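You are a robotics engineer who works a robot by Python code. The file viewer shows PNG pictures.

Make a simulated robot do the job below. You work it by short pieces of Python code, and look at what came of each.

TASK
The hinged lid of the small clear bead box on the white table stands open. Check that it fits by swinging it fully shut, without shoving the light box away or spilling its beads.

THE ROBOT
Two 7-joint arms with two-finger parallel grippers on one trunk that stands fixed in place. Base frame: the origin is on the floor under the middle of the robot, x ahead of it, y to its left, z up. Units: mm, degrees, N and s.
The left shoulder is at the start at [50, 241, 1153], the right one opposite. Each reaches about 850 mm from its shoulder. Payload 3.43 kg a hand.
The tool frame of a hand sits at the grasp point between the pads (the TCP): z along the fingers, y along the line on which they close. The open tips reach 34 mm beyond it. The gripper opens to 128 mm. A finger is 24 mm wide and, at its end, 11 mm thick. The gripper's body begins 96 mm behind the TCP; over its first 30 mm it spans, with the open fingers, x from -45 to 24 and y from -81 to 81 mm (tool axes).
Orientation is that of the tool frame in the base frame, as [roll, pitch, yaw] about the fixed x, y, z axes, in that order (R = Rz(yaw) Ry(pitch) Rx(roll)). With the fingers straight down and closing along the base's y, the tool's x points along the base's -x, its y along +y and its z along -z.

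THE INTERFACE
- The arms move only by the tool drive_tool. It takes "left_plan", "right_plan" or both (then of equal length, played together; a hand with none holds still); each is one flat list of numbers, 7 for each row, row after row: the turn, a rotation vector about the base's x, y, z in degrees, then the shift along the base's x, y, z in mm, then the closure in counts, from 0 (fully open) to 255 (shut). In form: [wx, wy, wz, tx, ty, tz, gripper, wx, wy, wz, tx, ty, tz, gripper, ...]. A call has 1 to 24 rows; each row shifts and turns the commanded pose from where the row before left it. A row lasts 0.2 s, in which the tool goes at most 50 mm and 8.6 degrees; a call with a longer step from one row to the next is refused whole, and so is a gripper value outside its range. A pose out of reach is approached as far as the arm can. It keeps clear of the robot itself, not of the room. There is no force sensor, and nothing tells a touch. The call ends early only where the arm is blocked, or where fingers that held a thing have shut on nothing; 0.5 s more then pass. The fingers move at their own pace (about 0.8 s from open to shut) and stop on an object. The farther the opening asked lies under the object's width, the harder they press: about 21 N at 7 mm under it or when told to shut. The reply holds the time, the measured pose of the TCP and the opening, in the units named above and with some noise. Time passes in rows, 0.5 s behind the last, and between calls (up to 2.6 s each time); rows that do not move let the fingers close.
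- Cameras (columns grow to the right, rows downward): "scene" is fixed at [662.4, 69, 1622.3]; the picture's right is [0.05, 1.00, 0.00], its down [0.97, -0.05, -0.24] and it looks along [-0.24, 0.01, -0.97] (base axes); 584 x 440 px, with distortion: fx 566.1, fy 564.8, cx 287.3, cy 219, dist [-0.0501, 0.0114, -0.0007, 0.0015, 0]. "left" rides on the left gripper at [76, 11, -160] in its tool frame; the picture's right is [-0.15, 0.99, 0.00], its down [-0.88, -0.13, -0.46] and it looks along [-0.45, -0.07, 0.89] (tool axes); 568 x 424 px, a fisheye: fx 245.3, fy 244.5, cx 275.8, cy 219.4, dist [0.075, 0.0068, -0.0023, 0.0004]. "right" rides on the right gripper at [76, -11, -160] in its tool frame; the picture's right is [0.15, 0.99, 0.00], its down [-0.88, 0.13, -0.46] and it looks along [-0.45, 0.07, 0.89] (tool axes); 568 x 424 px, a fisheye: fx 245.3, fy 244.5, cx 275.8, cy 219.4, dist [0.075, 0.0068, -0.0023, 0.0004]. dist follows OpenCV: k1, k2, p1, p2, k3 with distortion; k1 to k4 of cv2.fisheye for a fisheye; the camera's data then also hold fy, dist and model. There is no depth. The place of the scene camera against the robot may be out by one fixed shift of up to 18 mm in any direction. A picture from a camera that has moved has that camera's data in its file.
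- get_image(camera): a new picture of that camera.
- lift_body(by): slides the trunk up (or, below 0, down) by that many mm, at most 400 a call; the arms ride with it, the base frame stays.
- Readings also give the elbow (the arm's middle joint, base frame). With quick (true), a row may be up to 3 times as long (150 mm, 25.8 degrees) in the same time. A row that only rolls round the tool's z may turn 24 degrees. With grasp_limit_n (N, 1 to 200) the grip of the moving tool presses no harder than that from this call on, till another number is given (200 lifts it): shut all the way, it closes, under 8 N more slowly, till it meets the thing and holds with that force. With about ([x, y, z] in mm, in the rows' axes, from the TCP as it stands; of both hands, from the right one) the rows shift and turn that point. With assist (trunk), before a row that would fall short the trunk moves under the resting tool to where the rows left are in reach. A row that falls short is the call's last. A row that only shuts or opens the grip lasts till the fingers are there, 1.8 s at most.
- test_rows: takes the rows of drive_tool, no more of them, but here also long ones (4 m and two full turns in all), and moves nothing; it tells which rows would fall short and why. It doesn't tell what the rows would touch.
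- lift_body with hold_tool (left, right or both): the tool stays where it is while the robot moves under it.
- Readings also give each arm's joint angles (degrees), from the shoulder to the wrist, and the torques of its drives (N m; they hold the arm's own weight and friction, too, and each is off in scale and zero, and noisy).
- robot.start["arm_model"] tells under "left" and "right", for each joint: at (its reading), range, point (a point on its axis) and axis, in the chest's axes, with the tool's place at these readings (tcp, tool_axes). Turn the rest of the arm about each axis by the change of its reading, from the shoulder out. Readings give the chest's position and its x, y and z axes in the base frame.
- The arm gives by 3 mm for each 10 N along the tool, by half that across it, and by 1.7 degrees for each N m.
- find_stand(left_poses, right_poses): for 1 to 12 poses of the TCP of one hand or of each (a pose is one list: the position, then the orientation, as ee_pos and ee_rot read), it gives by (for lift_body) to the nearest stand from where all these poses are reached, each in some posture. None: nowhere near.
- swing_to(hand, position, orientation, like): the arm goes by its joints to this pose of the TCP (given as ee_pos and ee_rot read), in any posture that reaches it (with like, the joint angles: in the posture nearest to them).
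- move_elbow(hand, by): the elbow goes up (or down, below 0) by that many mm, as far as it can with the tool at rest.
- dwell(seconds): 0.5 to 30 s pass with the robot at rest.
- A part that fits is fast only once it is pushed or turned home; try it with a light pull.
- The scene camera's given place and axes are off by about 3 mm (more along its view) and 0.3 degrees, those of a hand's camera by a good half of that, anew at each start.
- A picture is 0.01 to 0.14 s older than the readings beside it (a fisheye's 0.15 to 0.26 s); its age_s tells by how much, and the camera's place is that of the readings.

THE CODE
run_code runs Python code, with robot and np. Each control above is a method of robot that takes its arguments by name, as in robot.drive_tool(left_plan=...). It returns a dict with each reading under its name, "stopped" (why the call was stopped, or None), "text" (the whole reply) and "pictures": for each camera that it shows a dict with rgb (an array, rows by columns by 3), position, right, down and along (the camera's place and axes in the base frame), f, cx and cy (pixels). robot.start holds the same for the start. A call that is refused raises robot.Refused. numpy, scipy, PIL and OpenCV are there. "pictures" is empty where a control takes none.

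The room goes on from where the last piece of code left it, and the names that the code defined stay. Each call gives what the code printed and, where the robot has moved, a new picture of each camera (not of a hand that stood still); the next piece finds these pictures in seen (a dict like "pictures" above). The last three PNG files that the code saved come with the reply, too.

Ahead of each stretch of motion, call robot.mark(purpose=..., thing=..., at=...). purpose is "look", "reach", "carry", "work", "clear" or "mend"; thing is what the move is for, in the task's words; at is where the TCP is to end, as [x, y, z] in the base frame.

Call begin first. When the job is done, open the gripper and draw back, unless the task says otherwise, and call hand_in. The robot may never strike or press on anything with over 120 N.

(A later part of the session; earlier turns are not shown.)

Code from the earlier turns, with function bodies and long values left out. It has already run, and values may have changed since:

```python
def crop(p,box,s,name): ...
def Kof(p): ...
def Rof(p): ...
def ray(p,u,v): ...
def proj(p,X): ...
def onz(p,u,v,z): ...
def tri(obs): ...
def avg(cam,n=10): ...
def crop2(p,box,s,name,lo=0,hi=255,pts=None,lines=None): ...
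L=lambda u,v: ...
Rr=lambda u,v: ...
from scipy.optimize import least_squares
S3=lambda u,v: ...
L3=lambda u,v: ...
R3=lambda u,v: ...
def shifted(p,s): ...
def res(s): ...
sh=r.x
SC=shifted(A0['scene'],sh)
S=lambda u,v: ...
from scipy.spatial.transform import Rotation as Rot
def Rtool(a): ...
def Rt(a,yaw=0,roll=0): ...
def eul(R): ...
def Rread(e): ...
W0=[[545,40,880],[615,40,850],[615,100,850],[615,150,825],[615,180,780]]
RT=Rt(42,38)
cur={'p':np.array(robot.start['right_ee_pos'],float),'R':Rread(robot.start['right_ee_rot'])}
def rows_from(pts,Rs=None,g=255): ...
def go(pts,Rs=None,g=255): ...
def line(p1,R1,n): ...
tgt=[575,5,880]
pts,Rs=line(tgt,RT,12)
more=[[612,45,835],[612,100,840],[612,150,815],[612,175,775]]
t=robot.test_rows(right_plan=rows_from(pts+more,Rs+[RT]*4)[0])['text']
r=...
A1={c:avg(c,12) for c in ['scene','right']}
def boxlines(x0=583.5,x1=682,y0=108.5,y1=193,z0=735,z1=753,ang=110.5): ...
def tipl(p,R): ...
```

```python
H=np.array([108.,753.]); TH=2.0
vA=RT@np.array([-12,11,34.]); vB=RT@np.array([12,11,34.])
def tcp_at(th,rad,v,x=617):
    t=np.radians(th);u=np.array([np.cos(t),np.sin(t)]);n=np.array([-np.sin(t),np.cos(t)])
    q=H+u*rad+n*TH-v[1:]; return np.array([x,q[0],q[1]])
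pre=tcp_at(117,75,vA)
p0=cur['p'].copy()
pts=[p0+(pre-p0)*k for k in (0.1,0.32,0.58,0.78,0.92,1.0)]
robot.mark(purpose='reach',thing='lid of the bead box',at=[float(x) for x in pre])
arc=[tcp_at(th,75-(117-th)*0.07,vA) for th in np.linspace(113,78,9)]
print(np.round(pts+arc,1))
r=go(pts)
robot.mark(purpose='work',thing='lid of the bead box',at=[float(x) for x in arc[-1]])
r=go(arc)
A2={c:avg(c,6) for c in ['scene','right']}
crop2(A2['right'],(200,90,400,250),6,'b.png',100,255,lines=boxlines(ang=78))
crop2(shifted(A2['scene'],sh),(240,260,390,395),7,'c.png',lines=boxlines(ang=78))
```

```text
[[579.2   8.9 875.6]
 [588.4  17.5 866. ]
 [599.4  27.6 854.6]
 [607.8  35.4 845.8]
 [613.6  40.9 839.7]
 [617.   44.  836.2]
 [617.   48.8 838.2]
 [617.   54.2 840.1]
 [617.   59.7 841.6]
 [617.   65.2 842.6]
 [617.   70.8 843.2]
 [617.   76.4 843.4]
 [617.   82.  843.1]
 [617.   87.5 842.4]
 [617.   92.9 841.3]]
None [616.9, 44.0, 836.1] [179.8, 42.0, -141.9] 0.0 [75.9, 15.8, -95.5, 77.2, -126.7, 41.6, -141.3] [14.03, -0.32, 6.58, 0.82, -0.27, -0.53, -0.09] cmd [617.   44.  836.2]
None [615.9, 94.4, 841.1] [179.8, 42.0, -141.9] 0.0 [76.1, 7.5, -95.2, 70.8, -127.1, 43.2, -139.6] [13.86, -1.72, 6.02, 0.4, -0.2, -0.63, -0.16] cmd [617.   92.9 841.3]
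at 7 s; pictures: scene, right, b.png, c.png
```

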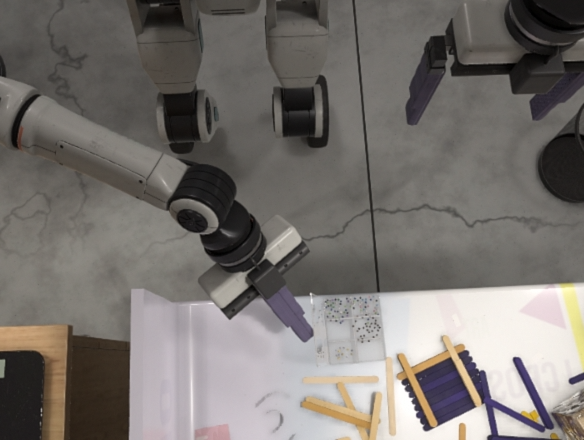

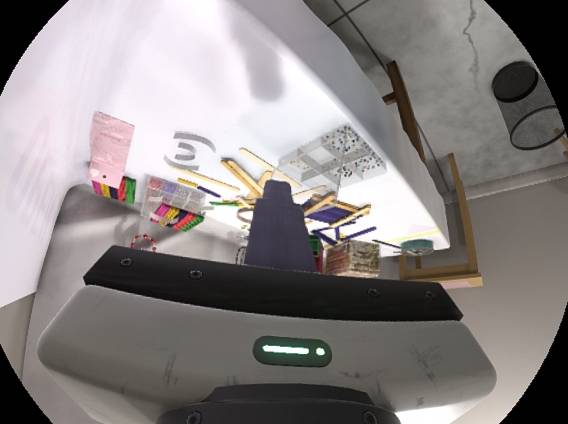

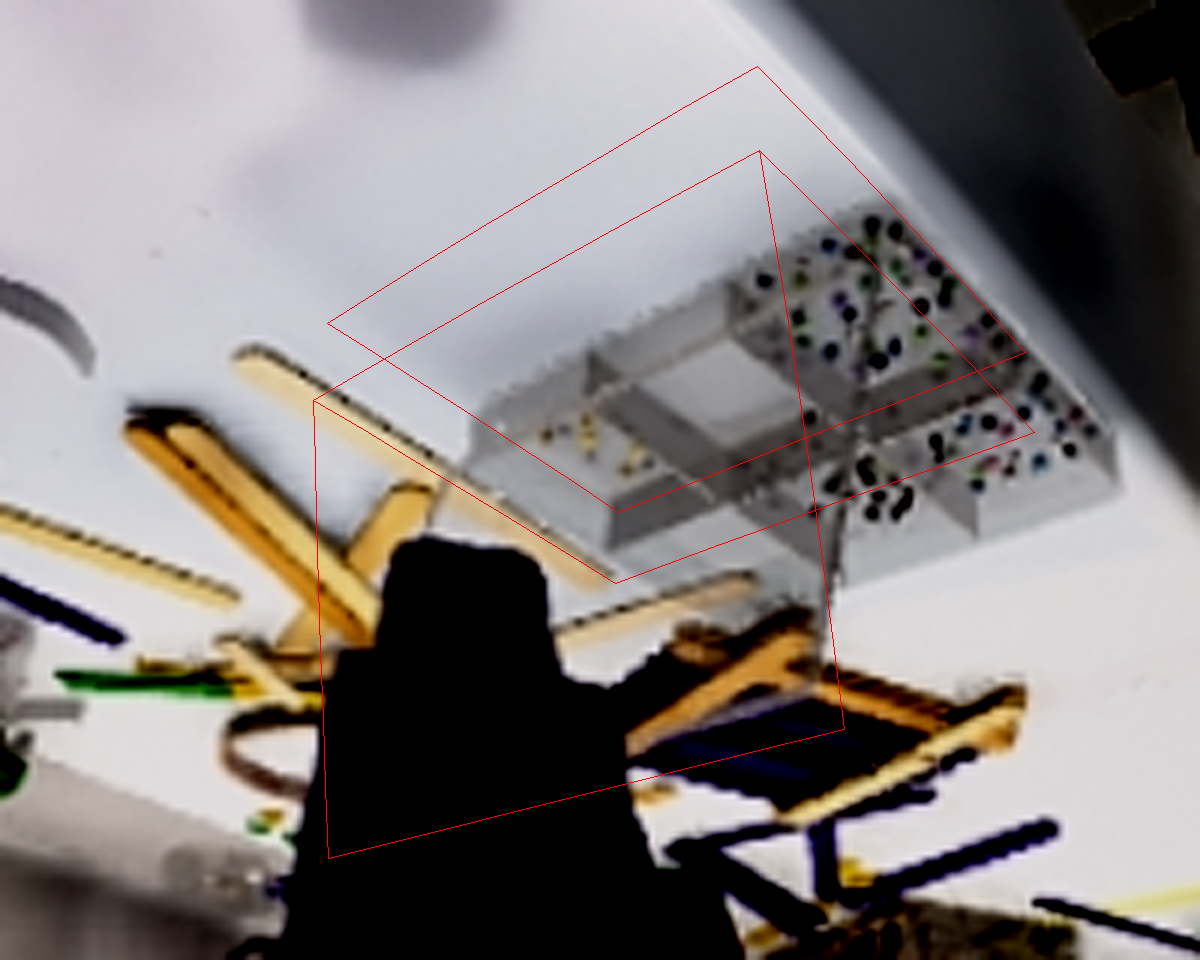

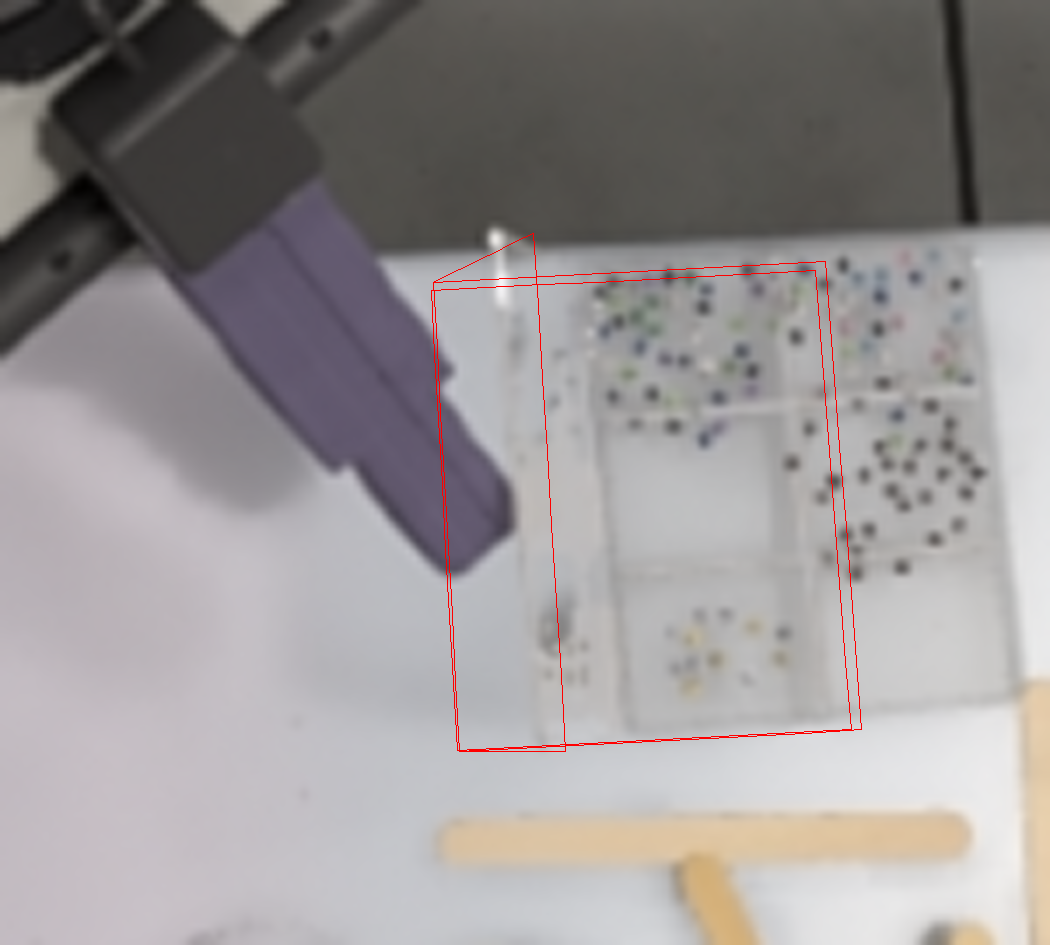

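```python
A2['left']=avg('left',8)
SC2=shifted(A2['scene'],sh)
S2=lambda u,v:(SC2,240+u/7-.5,260+v/7-.5)
R1=lambda u,v:(A1['right'],255+u/9-.5,120+v/9-.5)
R2=lambda u,v:(A2['right'],200+u/6-.5,90+v/6-.5)
print([onz(*S2(u,v),752).round(1) for u,v in [(590,272),(975,250),(1020,700),(625,730)]])
print('lid near top',tri([S2(497,232),R2(818,690)]))
print('stick a',tri([S(343,845),R1(166,418),R2(233,350)]),tri([R1(166,418),R2(233,350)]))
print('stick b',tri([S(948,835),R1(552,672),R2(610,585)]))
print('stick c',tri([S(990,658),R1(703,652),R2(757,578)]))
print('corner top near +y',tri([S2(975,250),R2(1122,490)]),tri([S(785,185),R1(1038,500)]))
print('divider top far',tri([S2(830,715),R2(610,548)]),tri([S(592,725),R1(436,568)]))
print('divider top +y',tri([S2(985,392),R2(978,537)]),tri([S(798,362),R1(872,558)]))
print('bead',tri([S2(796,336),R2(936,443)]),tri([S(580,291),R1(827,452)]))
pL=np.array(r['left_ee_pos']);RL=Rread(r['left_ee_rot'])
for o in [(20,-90,0),(30,-90,0),(15,-90,0),(0,0,-15),(0,0,-25),(20,0,-20)]:
    R=Rt(*o); rv=Rot.from_matrix(R@RL.T).as_rotvec(degrees=True)
    W=[pL,[630,275,840],[630,262,776],[632,216,776]]
    rows=[]
    for i in range(1,len(W)):
        rows+=list(rv if i==1 else np.zeros(3))+list(np.array(W[i],float)-W[i-1])+[180]
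    print(o,robot.test_rows(left_plan=[float(x) for x in rows])['text'])
crop2(A2['left'],(165,195,305,290),8,'b.png',150,255)
```

```text
[array([583.1, 142.5, 752. ]), array([582.6, 225.8, 752. ]), array([677.8, 227. , 752. ]), array([679.5, 143.5, 752. ])]
lid near top (array([582.77485238, 119.15816465, 833.34472875]), [np.float64(0.1), np.float64(0.1)])
stick a (array([701.64735306, 103.02361151, 735.86182265]), [np.float64(0.8), np.float64(1.0), np.float64(1.8)]) (array([690.15927599,  94.53826481, 745.70812101]), [np.float64(0.1), np.float64(0.1)])
stick b (array([704.86922061, 216.9784411 , 735.7062333 ]), [np.float64(0.8), np.float64(0.9), np.float64(0.4)])
stick c (array([672.55206142, 227.87510556, 737.33375267]), [np.float64(1.5), np.float64(1.5), np.float64(2.9)])
corner top near +y (array([581.32548817, 226.91118283, 747.57811616]), [np.float64(0.9), np.float64(0.9)]) (array([584.1808115 , 194.0095873 , 748.46428555]), [np.float64(0.0), np.float64(0.0)])
divider top far (array([678.73823013, 187.22930145, 748.15894422]), [np.float64(0.0), np.float64(0.0)]) (array([680.92515546, 151.25138545, 750.73494034]), [np.float64(1.2), np.float64(1.2)])
divider top +y (array([612.4968163 , 226.01935125, 748.64198874]), [np.float64(0.4), np.float64(0.4)]) (array([616.96825639, 194.10573233, 749.02449124]), [np.float64(0.7), np.float64(0.7)])
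bead (array([599.3152636 , 185.45114409, 753.64269226]), [np.float64(0.2), np.float64(0.2)]) (array([602.05895129, 153.74050705, 754.44885827]), [np.float64(0.7), np.float64(0.7)])
(20, -90, 0) left hand would fall short: row 1, 2, 3 (row 1: joint 1, 2 at its end (1 is at the shoulder); short by 73.0 mm and 21.0 degrees; another posture of the arm reaches the last pose; with assist the robot looks for a place from which the rows are in reach)
(30, -90, 0) left hand would fall short: row 1, 2, 3 (row 1: joint 1, 2, 5 at its end (1 is at the shoulder); short by 69.0 mm and 20.0 degrees; the last pose is in reach with the trunk moved by -50.0 mm; with assist the robot looks for a place from which the rows are in reach)
(15, -90, 0) left hand would fall short: row 1, 2, 3 (row 1: joint 1, 2 at its end (1 is at the shoulder); short by 77.0 mm and 22.0 degrees; another posture of the arm reaches the last pose; with assist the robot looks for a place from which the rows are in reach)
(0, 0, -15) left hand would fall short: row 1, 2, 3 (row 1: joint 1, 2 at its end (1 is at the shoulder); short by 86.0 mm and 4.0 degrees; another posture of the arm reaches the last pose; with assist the robot looks for a place from which the rows are in reach)
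(0, 0, -25) left hand would fall short: row 1, 2, 3 (row 1: joint 1, 2 at its end (1 is at the shoulder); short by 82.0 mm and 7.0 degrees; another posture of the arm reaches the last pose; with assist the robot looks for a place from which the rows are in reach)
(20, 0, -20) left hand would fall short: row 1, 2, 3 (row 1: joint 1, 2 at its end (1 is at the shoulder); short by 24.0 mm and 2.0 degrees; another posture of the arm reaches the last pose; with assist the robot looks for a place from which the rows are in reach)
at 7 s; pictures: scene, b.png
```

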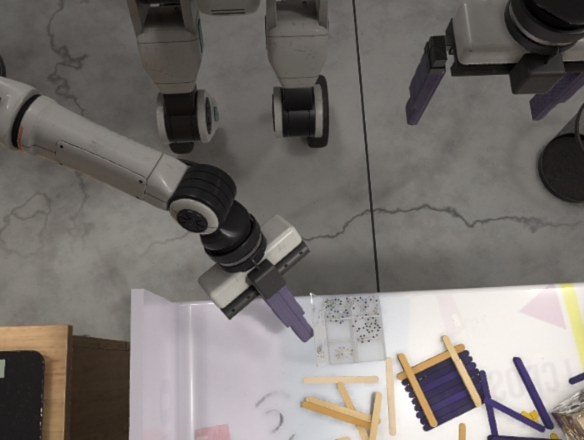

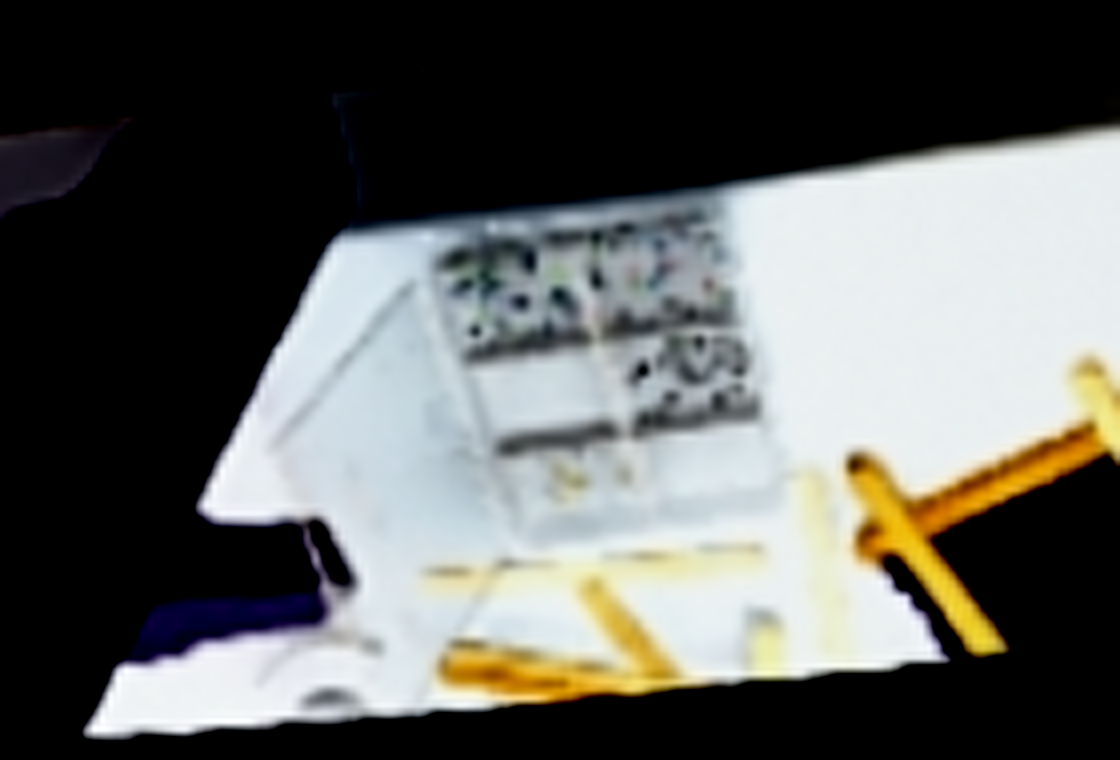

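```python
AM=robot.start['arm_model']; chest=np.array(r['chest position']); print(chest, r['left_joint angles'])
def fk(hand,q):
    m=AM[hand];R=np.eye(3);t=np.zeros(3);P=[]
    for i in range(7):
        a=np.array(m['axis'][i]);p=np.array(m['point'][i])
        P.append(R@p+t+chest)
        Ri=Rot.from_rotvec(a/np.linalg.norm(a)*np.radians(q[i]-m['at'][i])).as_matrix()
        t=R@(p-Ri@p)+t;R=R@Ri
    return R@np.array(m['tcp'])+t+chest,R@np.array(m['tool_axes']).T,np.array(P)
print(fk('right',r['right_joint angles'])[0],r['right_ee_pos'])
def ik(hand,p,R,q0,w=0.02,qref=None):
    rg=np.array(AM[hand]['range']); qref=np.array(q0 if qref is None else qref)
    def f(q):
        a,b,_=fk(hand,q); return np.r_[a-p,Rot.from_matrix(b@R.T).as_rotvec(degrees=True)*3,w*(q-qref)]
    s=least_squares(f,np.clip(q0,rg[:,0]+4,rg[:,1]-4),bounds=(rg[:,0]+3,rg[:,1]-3)); return s.x,np.linalg.norm(s.fun[:6])
qL=np.array(r['left_joint angles'])
rng=np.random.default_rng(0); rg=np.array(AM['left']['range'])
for o in [(20,-90,0),(30,-90,0),(0,0,-20),(40,0,-20),(45,-40,0),(-20,90,0)]:
    print(o)
    sols=[]
    for q0 in [qL]+[rng.uniform(rg[:,0],rg[:,1]) for _ in range(14)]:
        q,e=ik('left',np.array([632,235,772.]),Rt(*o),q0,qref=qL)
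        if (e<2 or not sols) and not any(np.abs(q-s).max()<10 for s in sols):
            sols.append(q);print('   ',q.round(),round(e,1),'elbow',fk('left',q)[2][3].round())
```

```text
[-5.0000e-01 -1.1000e+00  1.1535e+03] [-32.5, 127.7, 44.7, 106.7, 121.3, -86.3, 39.9]
[616.26926974  92.69000346 841.14547425] [615.9, 94.4, 841.1]
(20, -90, 0)
    [-63. 144.  23.  89. 150. -21. -84.] 111.7 elbow [ 285.  416. 1253.]
    [  79.   15. -118.   18.  -42.   71.   84.] 0.2 elbow [ 346.  304. 1086.]
    [ 67.  12. -35.  19.  57. -83. -94.] 0.3 elbow [ 337.  296. 1050.]
(30, -90, 0)
    [-63. 144.  22.  88. 161. -21. -93.] 113.6 elbow [ 285.  416. 1253.]
(0, 0, -20)
    [-63. 144.  23.  89. 150. -21.   6.] 111.6 elbow [ 285.  416. 1253.]
    [  76.    9. -130.    5.  -28.   76.  169.] 1.4 elbow [ 346.  274. 1068.]
    [ 74.   5.  64.   5. 138.  81. 166.] 1.4 elbow [ 347.  285. 1075.]
    [ 71.  -1.  69.  18. 135.  85. 161.] 0.1 elbow [ 346.  252. 1062.]
    [ 67.  12. -32.  19.  54. -84.  -4.] 0.2 elbow [ 337.  295. 1049.]
(40, 0, -20)
    [-63. 144.  18.  98. 161.   8.  -6.] 84.3 elbow [ 285.  417. 1252.]
    [ 28.  29. -26.  83.  39. -54.  25.] 0.0 elbow [193. 382. 917.]
    [  52.   46.  -71.   83. -131.   35. -128.] 0.1 elbow [ 233.  450. 1016.]
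    [ 96. -19. 144.  83. 137.  48.  86.] 0.0 elbow [ 347.  151. 1168.]
(45, -40, 0)
    [-63. 144.  16.  95.  91.   7.  21.] 86.0 elbow [ 285.  418. 1252.]
    [ 33.  32. -27.  73.  64. -54. -34.] 0.0 elbow [208. 397. 937.]
    [ 94. -10. 144.  73. 121.  58.  52.] 0.0 elbow [ 357.  198. 1158.]
    [ 83. -20. 121.  73. 136.  70.  62.] 0.0 elbow [ 343.  150. 1105.]
    [  94.   36. -144.   73.   32.   11.   71.] 0.1 elbow [ 307.  414. 1154.]
    [  94.   36. -144.   73. -148.  -11. -109.] 0.1 elbow [ 307.  414. 1154.]
(-20, 90, 0)
    [-63. 144.  23.  89. 150. -21.  96.] 111.6 elbow [ 285.  416. 1253.]
    [ 67.  12. -28.  19.  50. -84.  85.] 0.2 elbow [ 337.  293. 1048.]
    [  73.    5.   59.    5.  143.   81. -104.] 1.4 elbow [ 347.  284. 1076.]
    [  68.    1.   45.   18.  158.   87. -106.] 0.0 elbow [ 343.  259. 1053.]
    [  78.   16. -109.   19.  -51.   72.  -95.] 0.3 elbow [ 344.  307. 1082.]
at 7 s; pictures: none, as the robot has not moved
```

```python
RLt=Rot.from_euler('y',-7,degrees=True).as_matrix()@Rt(16,-90,0)
print(RLt.T.round(3))
for p in ([620,295,880],[627,256,775],[629,214,774]):
    for q0 in ([67,25,-35,40,57,-83,-94],[79,25,-118,38,-42,71,84]):
        q,e=ik('left',np.array(p,float),RLt,np.array(q0,float)); print(p,q.round(),round(e,1),fk('left',q)[2][3].round())
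for q0 in ([67,25,-35,40,57,-83,-94],[85,40,-80,40,90,-83,-94]):
    qh,e=ik('left',np.array([620,295,880.]),RLt,np.array(q0,float));print(qh.round())
    for s in np.linspace(0,1,9):
        a,b,P=fk('left',qL+(qh-qL)*s); print(round(s,2),a.round(),b[:,2].round(2),P[3].round())
```

```text
[[ 0.034  0.961 -0.274]
 [ 0.993  0.     0.122]
 [ 0.117 -0.276 -0.954]]
[620, 295, 880] [ 62.  30. -34.  56.  60. -96. -81.] 0.0 [ 300.  383. 1039.]
[620, 295, 880] [  99.   36. -122.   56.  -52.   63.   97.] 0.0 [ 307.  411. 1185.]
[627, 256, 775] [ 56.  22. -37.  46.  57. -83. -84.] 0.0 [ 300.  348. 1005.]
[627, 256, 775] [  86.   28. -122.   46.  -50.   54.   94.] 0.0 [ 330.  369. 1126.]
[629, 214, 774] [ 56.  19. -38.  47.  55. -83. -80.] 0.0 [ 305.  329. 1001.]
[629, 214, 774] [  87.   24. -123.   47.  -51.   53.   99.] 0.0 [ 339.  350. 1127.]
[ 62.  30. -34.  56.  60. -96. -81.]
0.0 [ 411.  298. 1070.] [ 0.  0. -1.] [ 169.  477. 1315.]
0.12 [ 432.  403. 1093.] [ 0.16 -0.03 -0.99] [ 116.  515. 1282.]
0.25 [ 430.  493. 1082.] [ 0.26 -0.07 -0.96] [  80.  540. 1229.]
0.38 [ 426.  550. 1036.] [ 0.31 -0.13 -0.94] [  68.  550. 1165.]
0.5 [438. 564. 971.] [ 0.32 -0.21 -0.92] [  84.  544. 1101.]
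0.62 [471. 533. 909.] [ 0.29 -0.3  -0.91] [ 123.  523. 1050.]
0.75 [520. 468. 867.] [ 0.22 -0.36 -0.91] [ 180.  488. 1020.]
0.88 [573. 384. 858.] [ 0.15 -0.36 -0.92] [ 243.  441. 1016.]
1.0 [620. 295. 880.] [ 0.12 -0.28 -0.95] [ 300.  383. 1039.]
[ 79.  39. -78.  56.  94. -79. -77.]
0.0 [ 411.  298. 1070.] [ 0.  0. -1.] [ 169.  477. 1315.]
0.12 [ 425.  398. 1081.] [ 0.12 -0.08 -0.99] [ 113.  513. 1288.]
0.25 [ 422.  477. 1059.] [ 0.21 -0.17 -0.96] [  76.  537. 1240.]
0.38 [ 422.  517. 1007.] [ 0.26 -0.28 -0.92] [  65.  549. 1181.]
0.5 [441. 512. 943.] [ 0.27 -0.39 -0.88] [  83.  547. 1124.]
0.62 [477. 470. 889.] [ 0.23 -0.47 -0.85] [ 126.  532. 1082.]
0.75 [523. 406. 857.] [ 0.17 -0.49 -0.85] [ 184.  505. 1064.]
0.88 [571. 342. 854.] [ 0.11 -0.43 -0.89] [ 246.  467. 1074.]
1.0 [620. 295. 880.] [ 0.12 -0.28 -0.95] [ 298.  421. 1111.]
at 7 s; pictures: none, as the robot has not moved
```

```python
RLt=Rot.from_euler('y',-2,degrees=True).as_matrix()@Rt(15,-90,0)
for p in ([622,285,880],[629,258,775],[631,214,774]):
    q,e=ik('left',np.array(p,float),RLt,np.array([75,35,-65,50,85,-83,-80.])); print(p,q.round(),round(e,1),fk('left',q)[2][3].round())
qh,e=ik('left',np.array([622,285,880.]),RLt,np.array([75,35,-65,50,85,-83,-80.]))
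robot.mark(purpose='mend',thing='bead box',at=[622,285,880])
r=robot.swing_to(hand='left',position=[622,285,880],orientation=eul(RLt),like=[float(x) for x in qh])
print(r['text'])
```

```text
[622, 285, 880] [ 76.  32. -67.  46.  85. -88. -78.] 0.0 [ 317.  388. 1097.]
[629, 258, 775] [ 69.  23. -68.  33.  83. -77. -85.] 0.0 [ 326.  343. 1056.]
[631, 214, 774] [ 69.  19. -69.  35.  82. -76. -80.] 0.0 [ 331.  325. 1054.]
time: 11.1
left_ee_pos: [621.4, 283.8, 880.4]
left_ee_rot: [178.1, 14.7, 89.3]
left_grip_width: 127.9
left_joint angles: [75.4, 31.3, -64.1, 46.5, 82.6, -89.5, -78.5]
left_joint torques: [15.52, 2.26, 5.79, 1.83, 0.22, -0.03, 0.07]
left_elbow: [317.4, 386.0, 1092.2]
right_ee_pos: [615.8, 94.2, 841.0]
right_ee_rot: [179.8, 42.0, -141.9]
right_grip_width: 0.0
right_joint angles: [76.3, 7.5, -95.5, 70.9, -127.0, 43.0, -139.4]
right_joint torques: [14.16, -1.05, 6.31, 0.7, -0.25, -0.53, -0.09]
right_elbow: [349.5, -262.0, 1075.9]
trunk travel left (down, up): [-325.0, 76.0]
chest position: [-0.4, -1.0, 1153.8]
chest axes: [[1.0, 0.0, -0.0001], [0.0, 1.0, 0.0], [0.0001, 0.0, 1.0]]
at 11 s; pictures: scene, left
```

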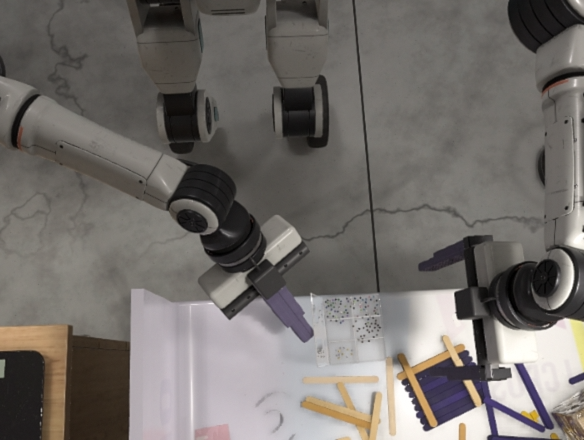

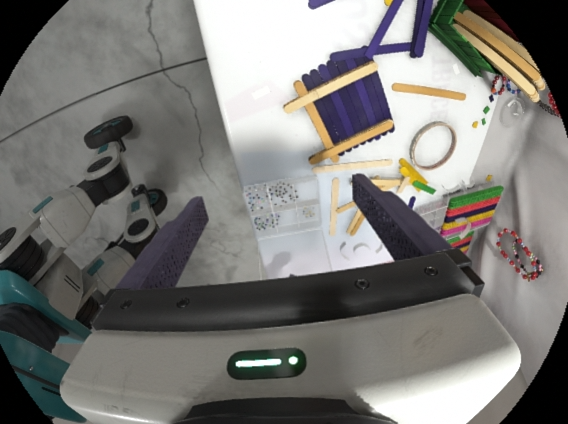

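```python
A3={c:avg(c,10) for c in ['scene','right','left']}
crop2(A3['left'],(230,140,400,290),6,'a.png',80,240)
crop2(A3['right'],(210,100,400,230),6,'b.png',80,240)
crop2(A3['scene'],(290,270,460,410),6,'c.png',80,240)
```

```text
at 11 s; pictures: a.png, b.png, c.png
```

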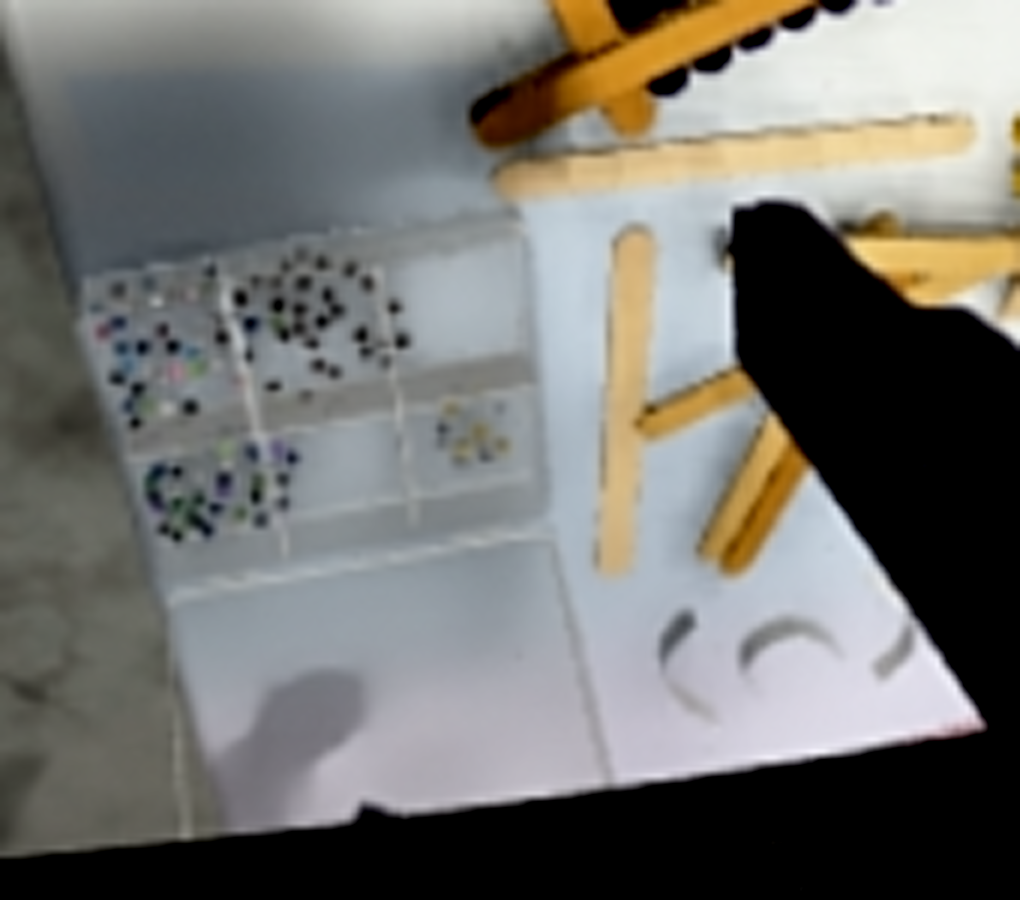

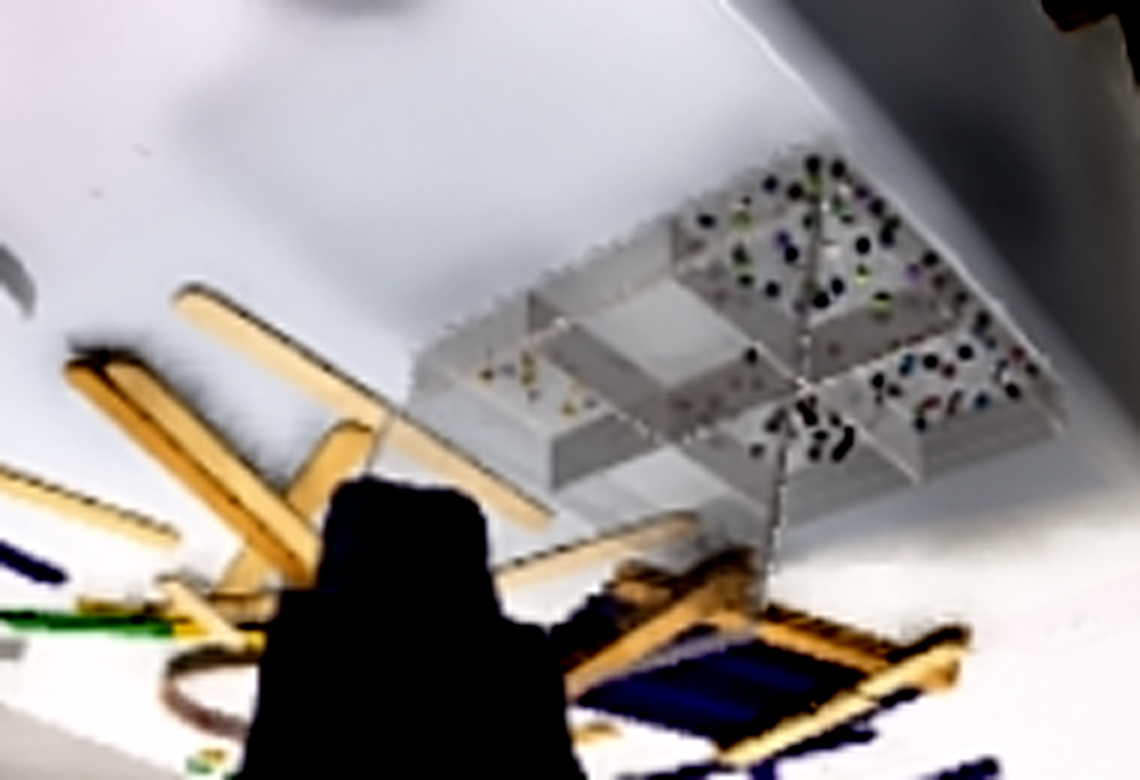

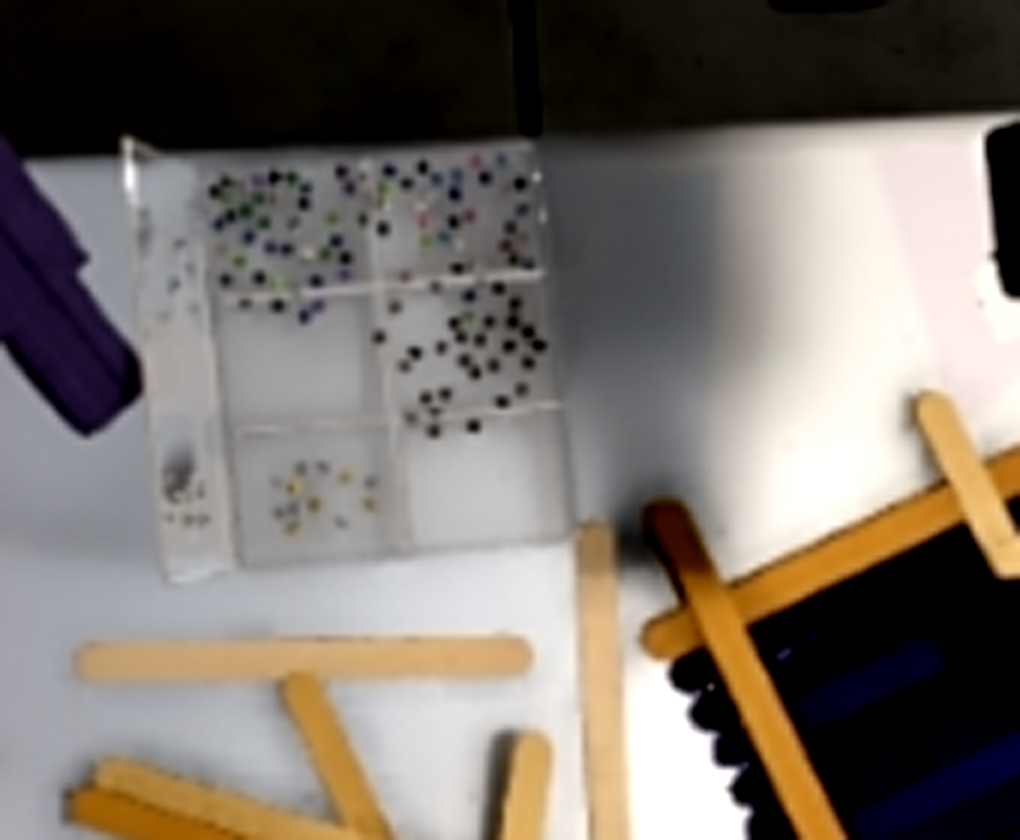

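```python
sh2=sh+np.array([-2,-2,0]); SC3=shifted(A3['scene'],sh2)
l=lambda u,v:(A3['left'],230+u/6-.5,140+v/6-.5)
g=lambda u,v:(A3['right'],210+u/6-.5,100+v/6-.5)
s=lambda u,v:(SC3,290+u/6-.5,270+v/6-.5)
F={'stick a':[l(614,578),g(175,291),s(75,663)],'stick b':[l(635,225),g(550,523),s(532,654)],'stick c':[l(494,184),g(698,519),s(594,521)],
'cross far':[l(401,407),g(672,446),s(392,420)],'cross near':[l(259,433),g(806,384),s(378,287)],'div +y':[l(226,292),g(918,480),s(545,272)],'div far':[l(535,380),g(552,486),s(403,550)],
'near+y':[l(78,315),g(1060,430),s(535,148)],'hinge far':[l(550,530),g(400,410),s(238,570)],'hinge near':[l(168,600),g(822,205),s(200,172)],'bead y':[l(460,460),g(487,374),s(291,529)]}
for k,v in F.items(): print(k,tri(v[:2]),tri(v))
print(onz(*s(660,497),742))
```

```text
stick a (array([698.87555  ,  99.6279048, 738.5885553]), [np.float64(0.5), np.float64(0.5)]) (array([698.9913313 , 100.32909087, 738.70256507]), [np.float64(0.8), np.float64(0.8), np.float64(0.9)])
stick b (array([703.19037373, 213.86163386, 737.15114168]), [np.float64(1.2), np.float64(1.2)]) (array([703.08822718, 214.13674622, 737.26873805]), [np.float64(1.3), np.float64(1.1), np.float64(0.4)])
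stick c (array([671.4819829 , 230.43273411, 738.28583414]), [np.float64(0.8), np.float64(0.8)]) (array([671.55976716, 231.39843072, 738.53188094]), [np.float64(1.2), np.float64(1.0), np.float64(1.2)])
cross far (array([644.45882335, 183.35836891, 752.28682136]), [np.float64(0.8), np.float64(0.8)]) (array([644.40321675, 182.92749464, 752.20380402]), [np.float64(0.8), np.float64(0.9), np.float64(0.5)])
cross near (array([611.59052829, 181.11073324, 751.44104649]), [np.float64(0.1), np.float64(0.1)]) (array([611.61705034, 181.34527051, 751.48263465]), [np.float64(0.2), np.float64(0.2), np.float64(0.2)])
div +y (array([610.49347603, 222.10529701, 752.0092499 ]), [np.float64(0.4), np.float64(0.4)]) (array([610.42920153, 222.74615557, 752.18911064]), [np.float64(0.8), np.float64(0.5), np.float64(0.8)])
div far (array([676.15794396, 183.92121311, 750.50051098]), [np.float64(0.9), np.float64(0.9)]) (array([676.0314382 , 183.45518525, 750.42805623]), [np.float64(1.0), np.float64(1.0), np.float64(0.5)])
near+y (array([578.5174898 , 221.73627029, 751.23292082]), [np.float64(0.3), np.float64(0.3)]) (array([578.78811452, 222.78390457, 751.39812185]), [np.float64(0.8), np.float64(0.8), np.float64(1.0)])
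hinge far (array([677.11825708, 139.63177581, 754.94341631]), [np.float64(1.7), np.float64(1.7)]) (array([677.77894643, 140.68984437, 754.94523877]), [np.float64(1.9), np.float64(1.9), np.float64(1.4)])
hinge near (array([580.81064478, 135.81990672, 756.35768176]), [np.float64(0.3), np.float64(0.3)]) (array([581.10313675, 137.28677403, 756.48106053]), [np.float64(1.0), np.float64(1.1), np.float64(1.5)])
bead y (array([661.60322905, 152.70871875, 742.91163612]), [np.float64(3.4), np.float64(3.4)]) (array([664.88452889, 154.79057955, 742.21152363]), [np.float64(6.1), np.float64(2.1), np.float64(4.9)])
[666.54642144 248.95280011 742.        ]
at 11 s; pictures: none, as the robot has not moved
```

```python
CUR={'right':cur,'left':{'p':np.array(r['left_ee_pos'],float),'R':Rread(r['left_ee_rot'])}}
def mkrows(hand,pts,Rs,gr):
    rows=[];p=CUR[hand]['p'];R=CUR[hand]['R']
    for i,q in enumerate(pts):
        Rn=R if Rs is None else Rs[i]
        rows+=list(Rot.from_matrix(Rn@R.T).as_rotvec(degrees=True))+list(np.array(q,float)-p)+[gr]
        p=np.array(q,float);R=Rn
    return [float(x) for x in rows],p,R
GR={'left':207,'right':255}
def mv(left=None,right=None,RL=None,RR=None,test=False):
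    kw={};end={}
    for h,pts,Rs in (('left',left,RL),('right',right,RR)):
        if pts is not None:
            kw[h+'_plan'],p,R=mkrows(h,pts,Rs,GR[h]);end[h]=(p,R)
    if test: return robot.test_rows(**kw)['text']
    r=robot.drive_tool(**kw)
    print('stopped',r['stopped'])
    for h,(p,R) in end.items():
        CUR[h]['p'],CUR[h]['R']=p,R
        print(h,r[h+'_ee_pos'],r[h+'_ee_rot'],r[h+'_grip_width'],r[h+'_joint torques'],'cmd',p.round(1))
    return r
vC=RLt@np.array([-12,0,34.]); vLow=RLt@np.array([12,-23,34.]); print(vC,vLow)
pl=np.array([629-vC[0],231-vC[1],740-vLow[2]]); print(pl)
p0=CUR['left']['p'].copy();t=np.arange(1,10)/9;ss=t*t*(3-2*t)
pts=[p0+(pl-p0)*k for k in ss]
tx=mv(left=pts+[pl+[2.5,-40.5,0]],RL=[RLt]*10,test=True);print(tx)
if 'every row' in tx:
    robot.mark(purpose='mend',thing='bead box',at=[float(x) for x in pl])
    r=mv(left=pts,RL=[RLt]*9)
    A4={c:avg(c,6) for c in ['scene','right','left']}
    crop2(A4['left'],(180,130,380,280),5,'a.png',40,240)
    crop2(A4['right'],(230,100,420,250),5,'b.png',40,240)
```

```text
[  1.0377592  -20.39095745 -29.7175354 ] [-21.73144611   2.79126238 -36.72809693]
[627.9622408  251.39095745 776.72809693]
every row is in reach
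stopped None
left [626.2, 251.0, 778.2] [177.5, 15.2, 89.3] 23.9 [15.51, 1.84, 4.41, 1.57, 0.15, -0.02, 0.01] cmd [628.  251.4 776.7]
at 13 s; pictures: scene, left, a.png, b.png
```

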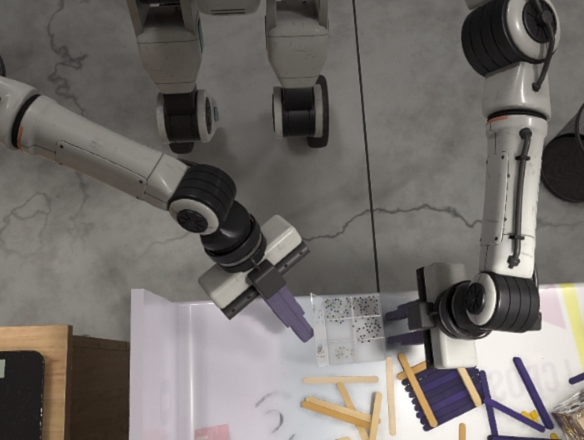

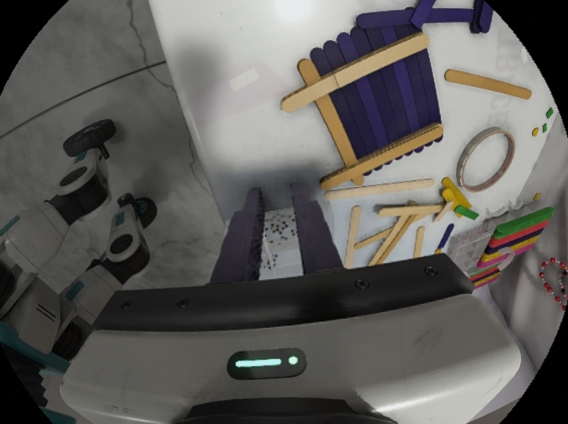

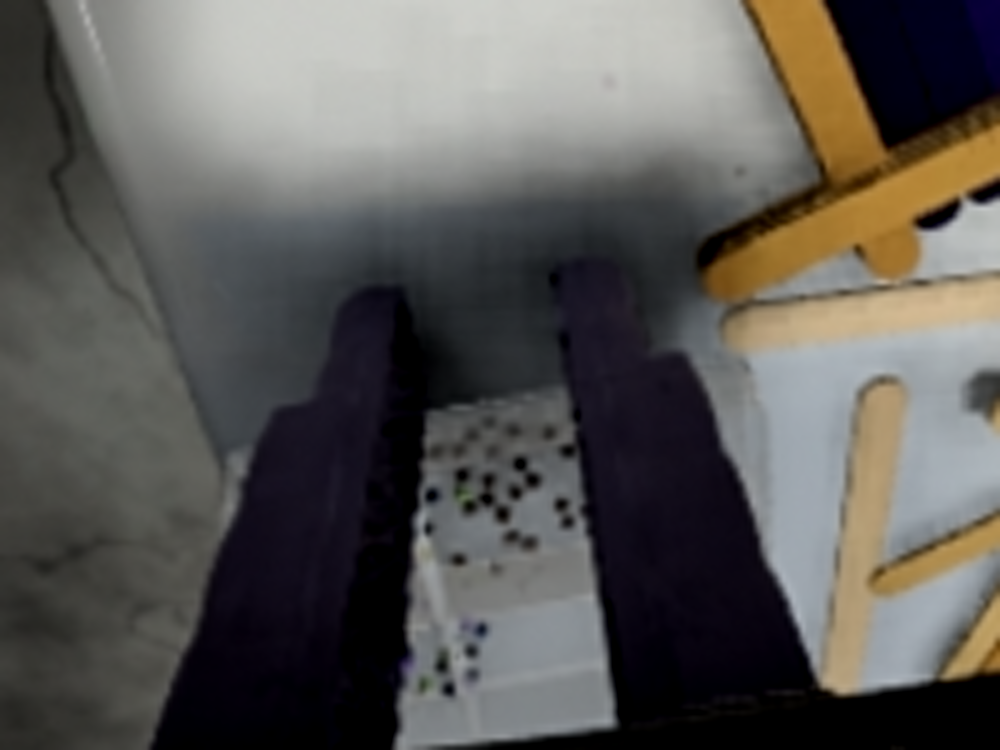

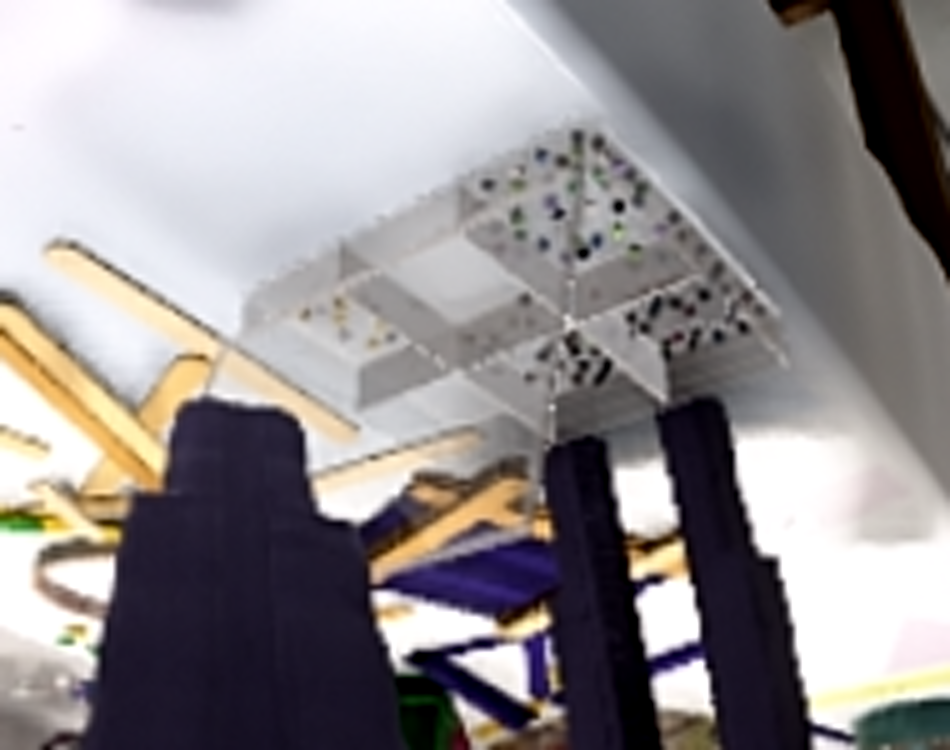

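```python
pl0=CUR['left']['p'].copy(); pr0=CUR['right']['p'].copy()
Lp=[pl0+np.array(d) for d in [(0.5,-3,-1.2),(1,-6,-2),(1.2,-9,-2),(1.4,-12,-2),(1.7,-15.5,-2),(2,-19,-2),(2.3,-22,-2),(2.5,-24,-2)]]
Rp=[pr0+np.array([0,0,-d]) for d in [0,0,0.2,0.6,1.0,1.4,1.8,2.0]]
robot.mark(purpose='mend',thing='bead box',at=[float(x) for x in Lp[-1]])
r=mv(left=Lp,right=Rp)
def look(ang,y0=106,n=6):
    A={c:avg(c,n) for c in ['scene','right','left']}
    bl=boxlines(581.5,680,y0,y0+84.5,736.5,754,ang)
    crop2(A['right'],(200,60,420,250),5,'b.png',60,250,lines=bl)
    crop2(shifted(A['scene'],sh2),(260,260,420,395),6,'c.png',lines=bl)
    return A
A5=look(75)
```

```text
stopped None
left [630.6, 230.4, 777.2] [177.8, 14.9, 89.3] 24.2 [12.87, -2.95, 4.14, 2.57, 1.06, 0.56, 0.05] cmd [630.5 227.4 774.7]
right [616.0, 93.9, 841.2] [179.8, 42.0, -141.9] 0.0 [14.04, -1.54, 6.06, 0.54, -0.33, -0.56, -0.06] cmd [617.   92.9 839.3]
at 15 s; pictures: scene, left, b.png, c.png
```

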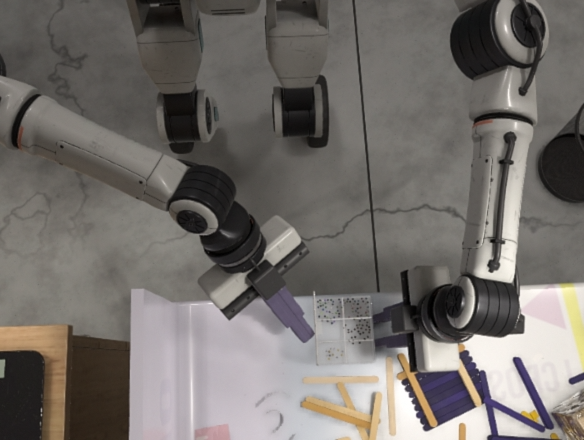

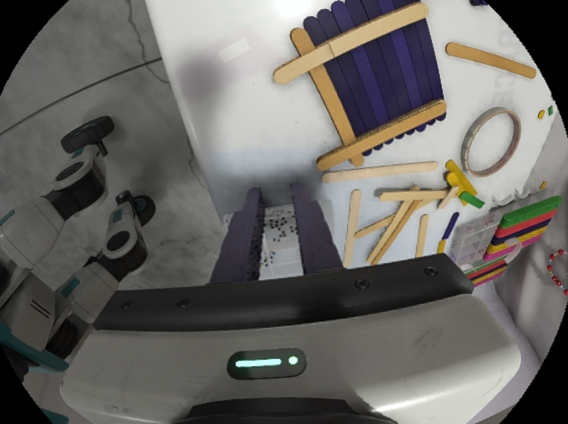

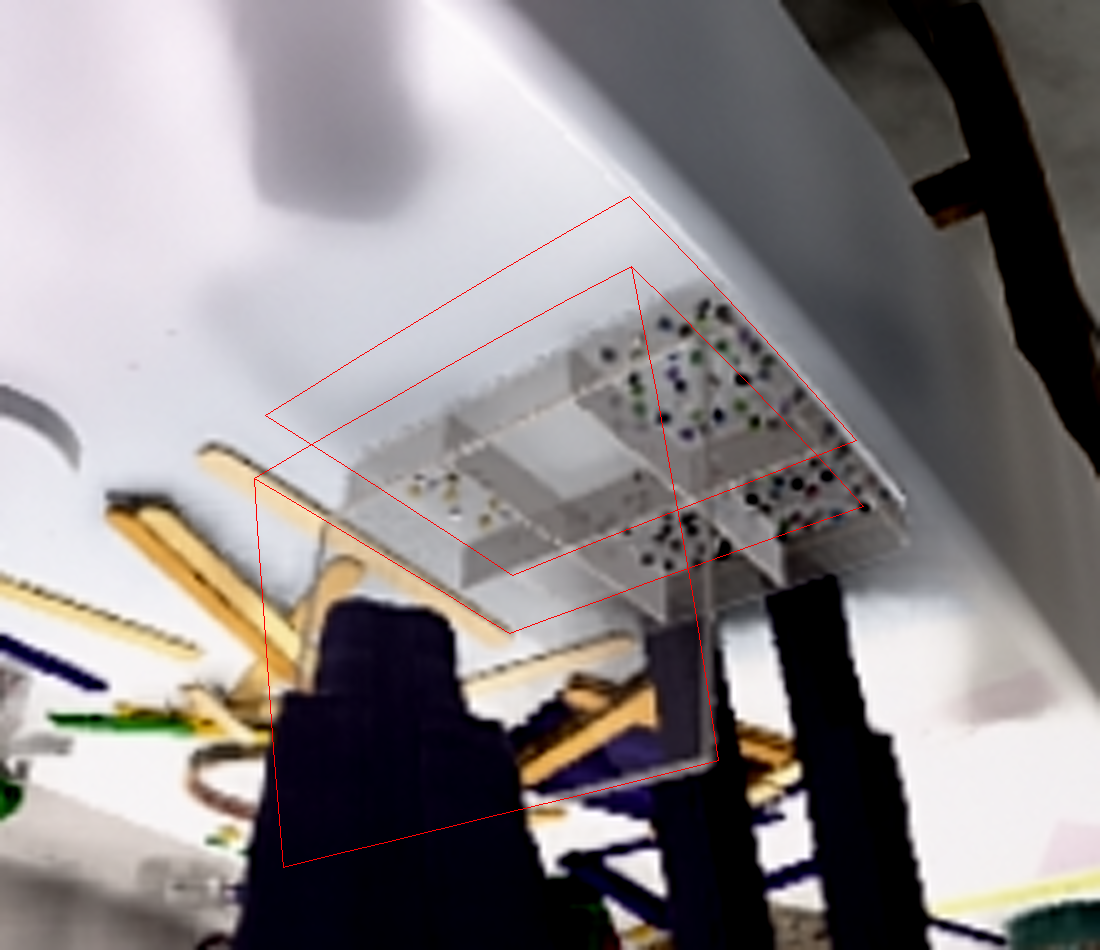

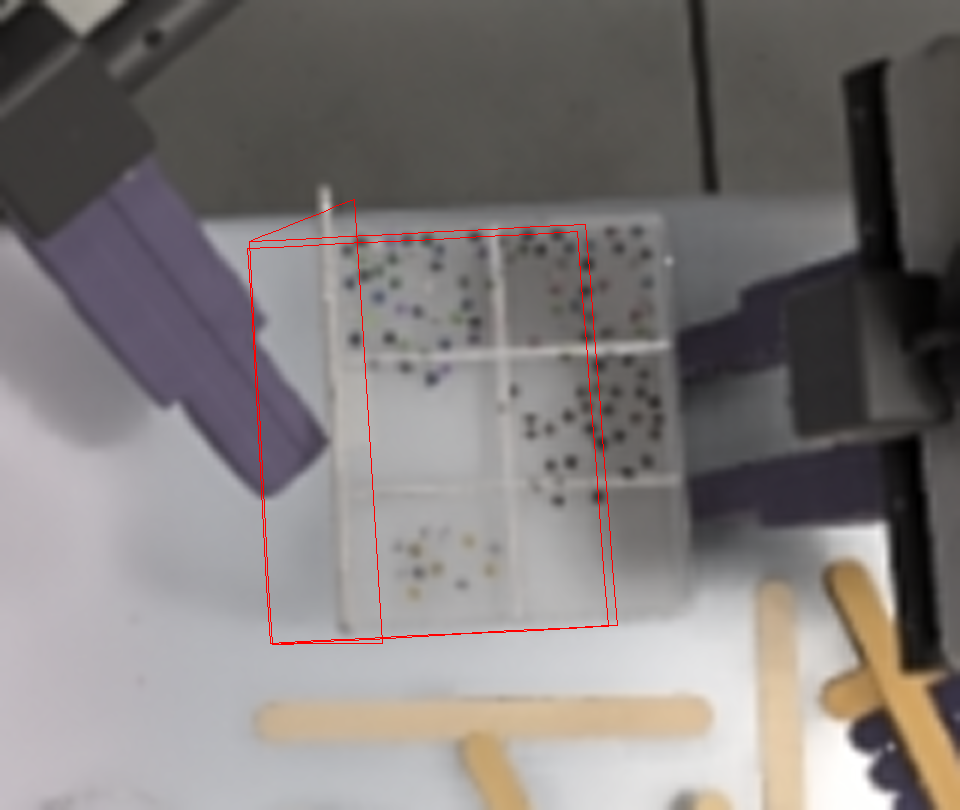

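```python
pl0=CUR['left']['p'].copy(); pr0=CUR['right']['p'].copy()
Lp=[pl0+np.array(d) for d in [(0,0,2),(0.2,-2,3),(0.5,-5,3),(0.8,-8.5,3),(1.1,-12,3),(1.3,-14.2,3)]]
Rp=[pr0+np.array([d*0.8,0,-d]) for d in [0.4,0.9,1.4,1.9,2.3,2.5]]
robot.mark(purpose='mend',thing='bead box',at=[float(x) for x in Lp[-1]])
r=mv(left=Lp,right=Rp)
A6=look(75)
```

```text
stopped None
left [631.6, 213.8, 776.9] [177.7, 15.3, 89.4] 24.3 [16.14, 0.87, 4.46, 1.75, 0.18, 0.01, -0.01] cmd [631.8 213.2 777.7]
right [618.4, 93.0, 838.2] [179.8, 42.0, -141.9] 0.0 [14.13, -1.48, 6.17, 0.52, -0.33, -0.57, -0.07] cmd [619.   92.9 836.8]
at 17 s; pictures: scene, left, b.png, c.png
```

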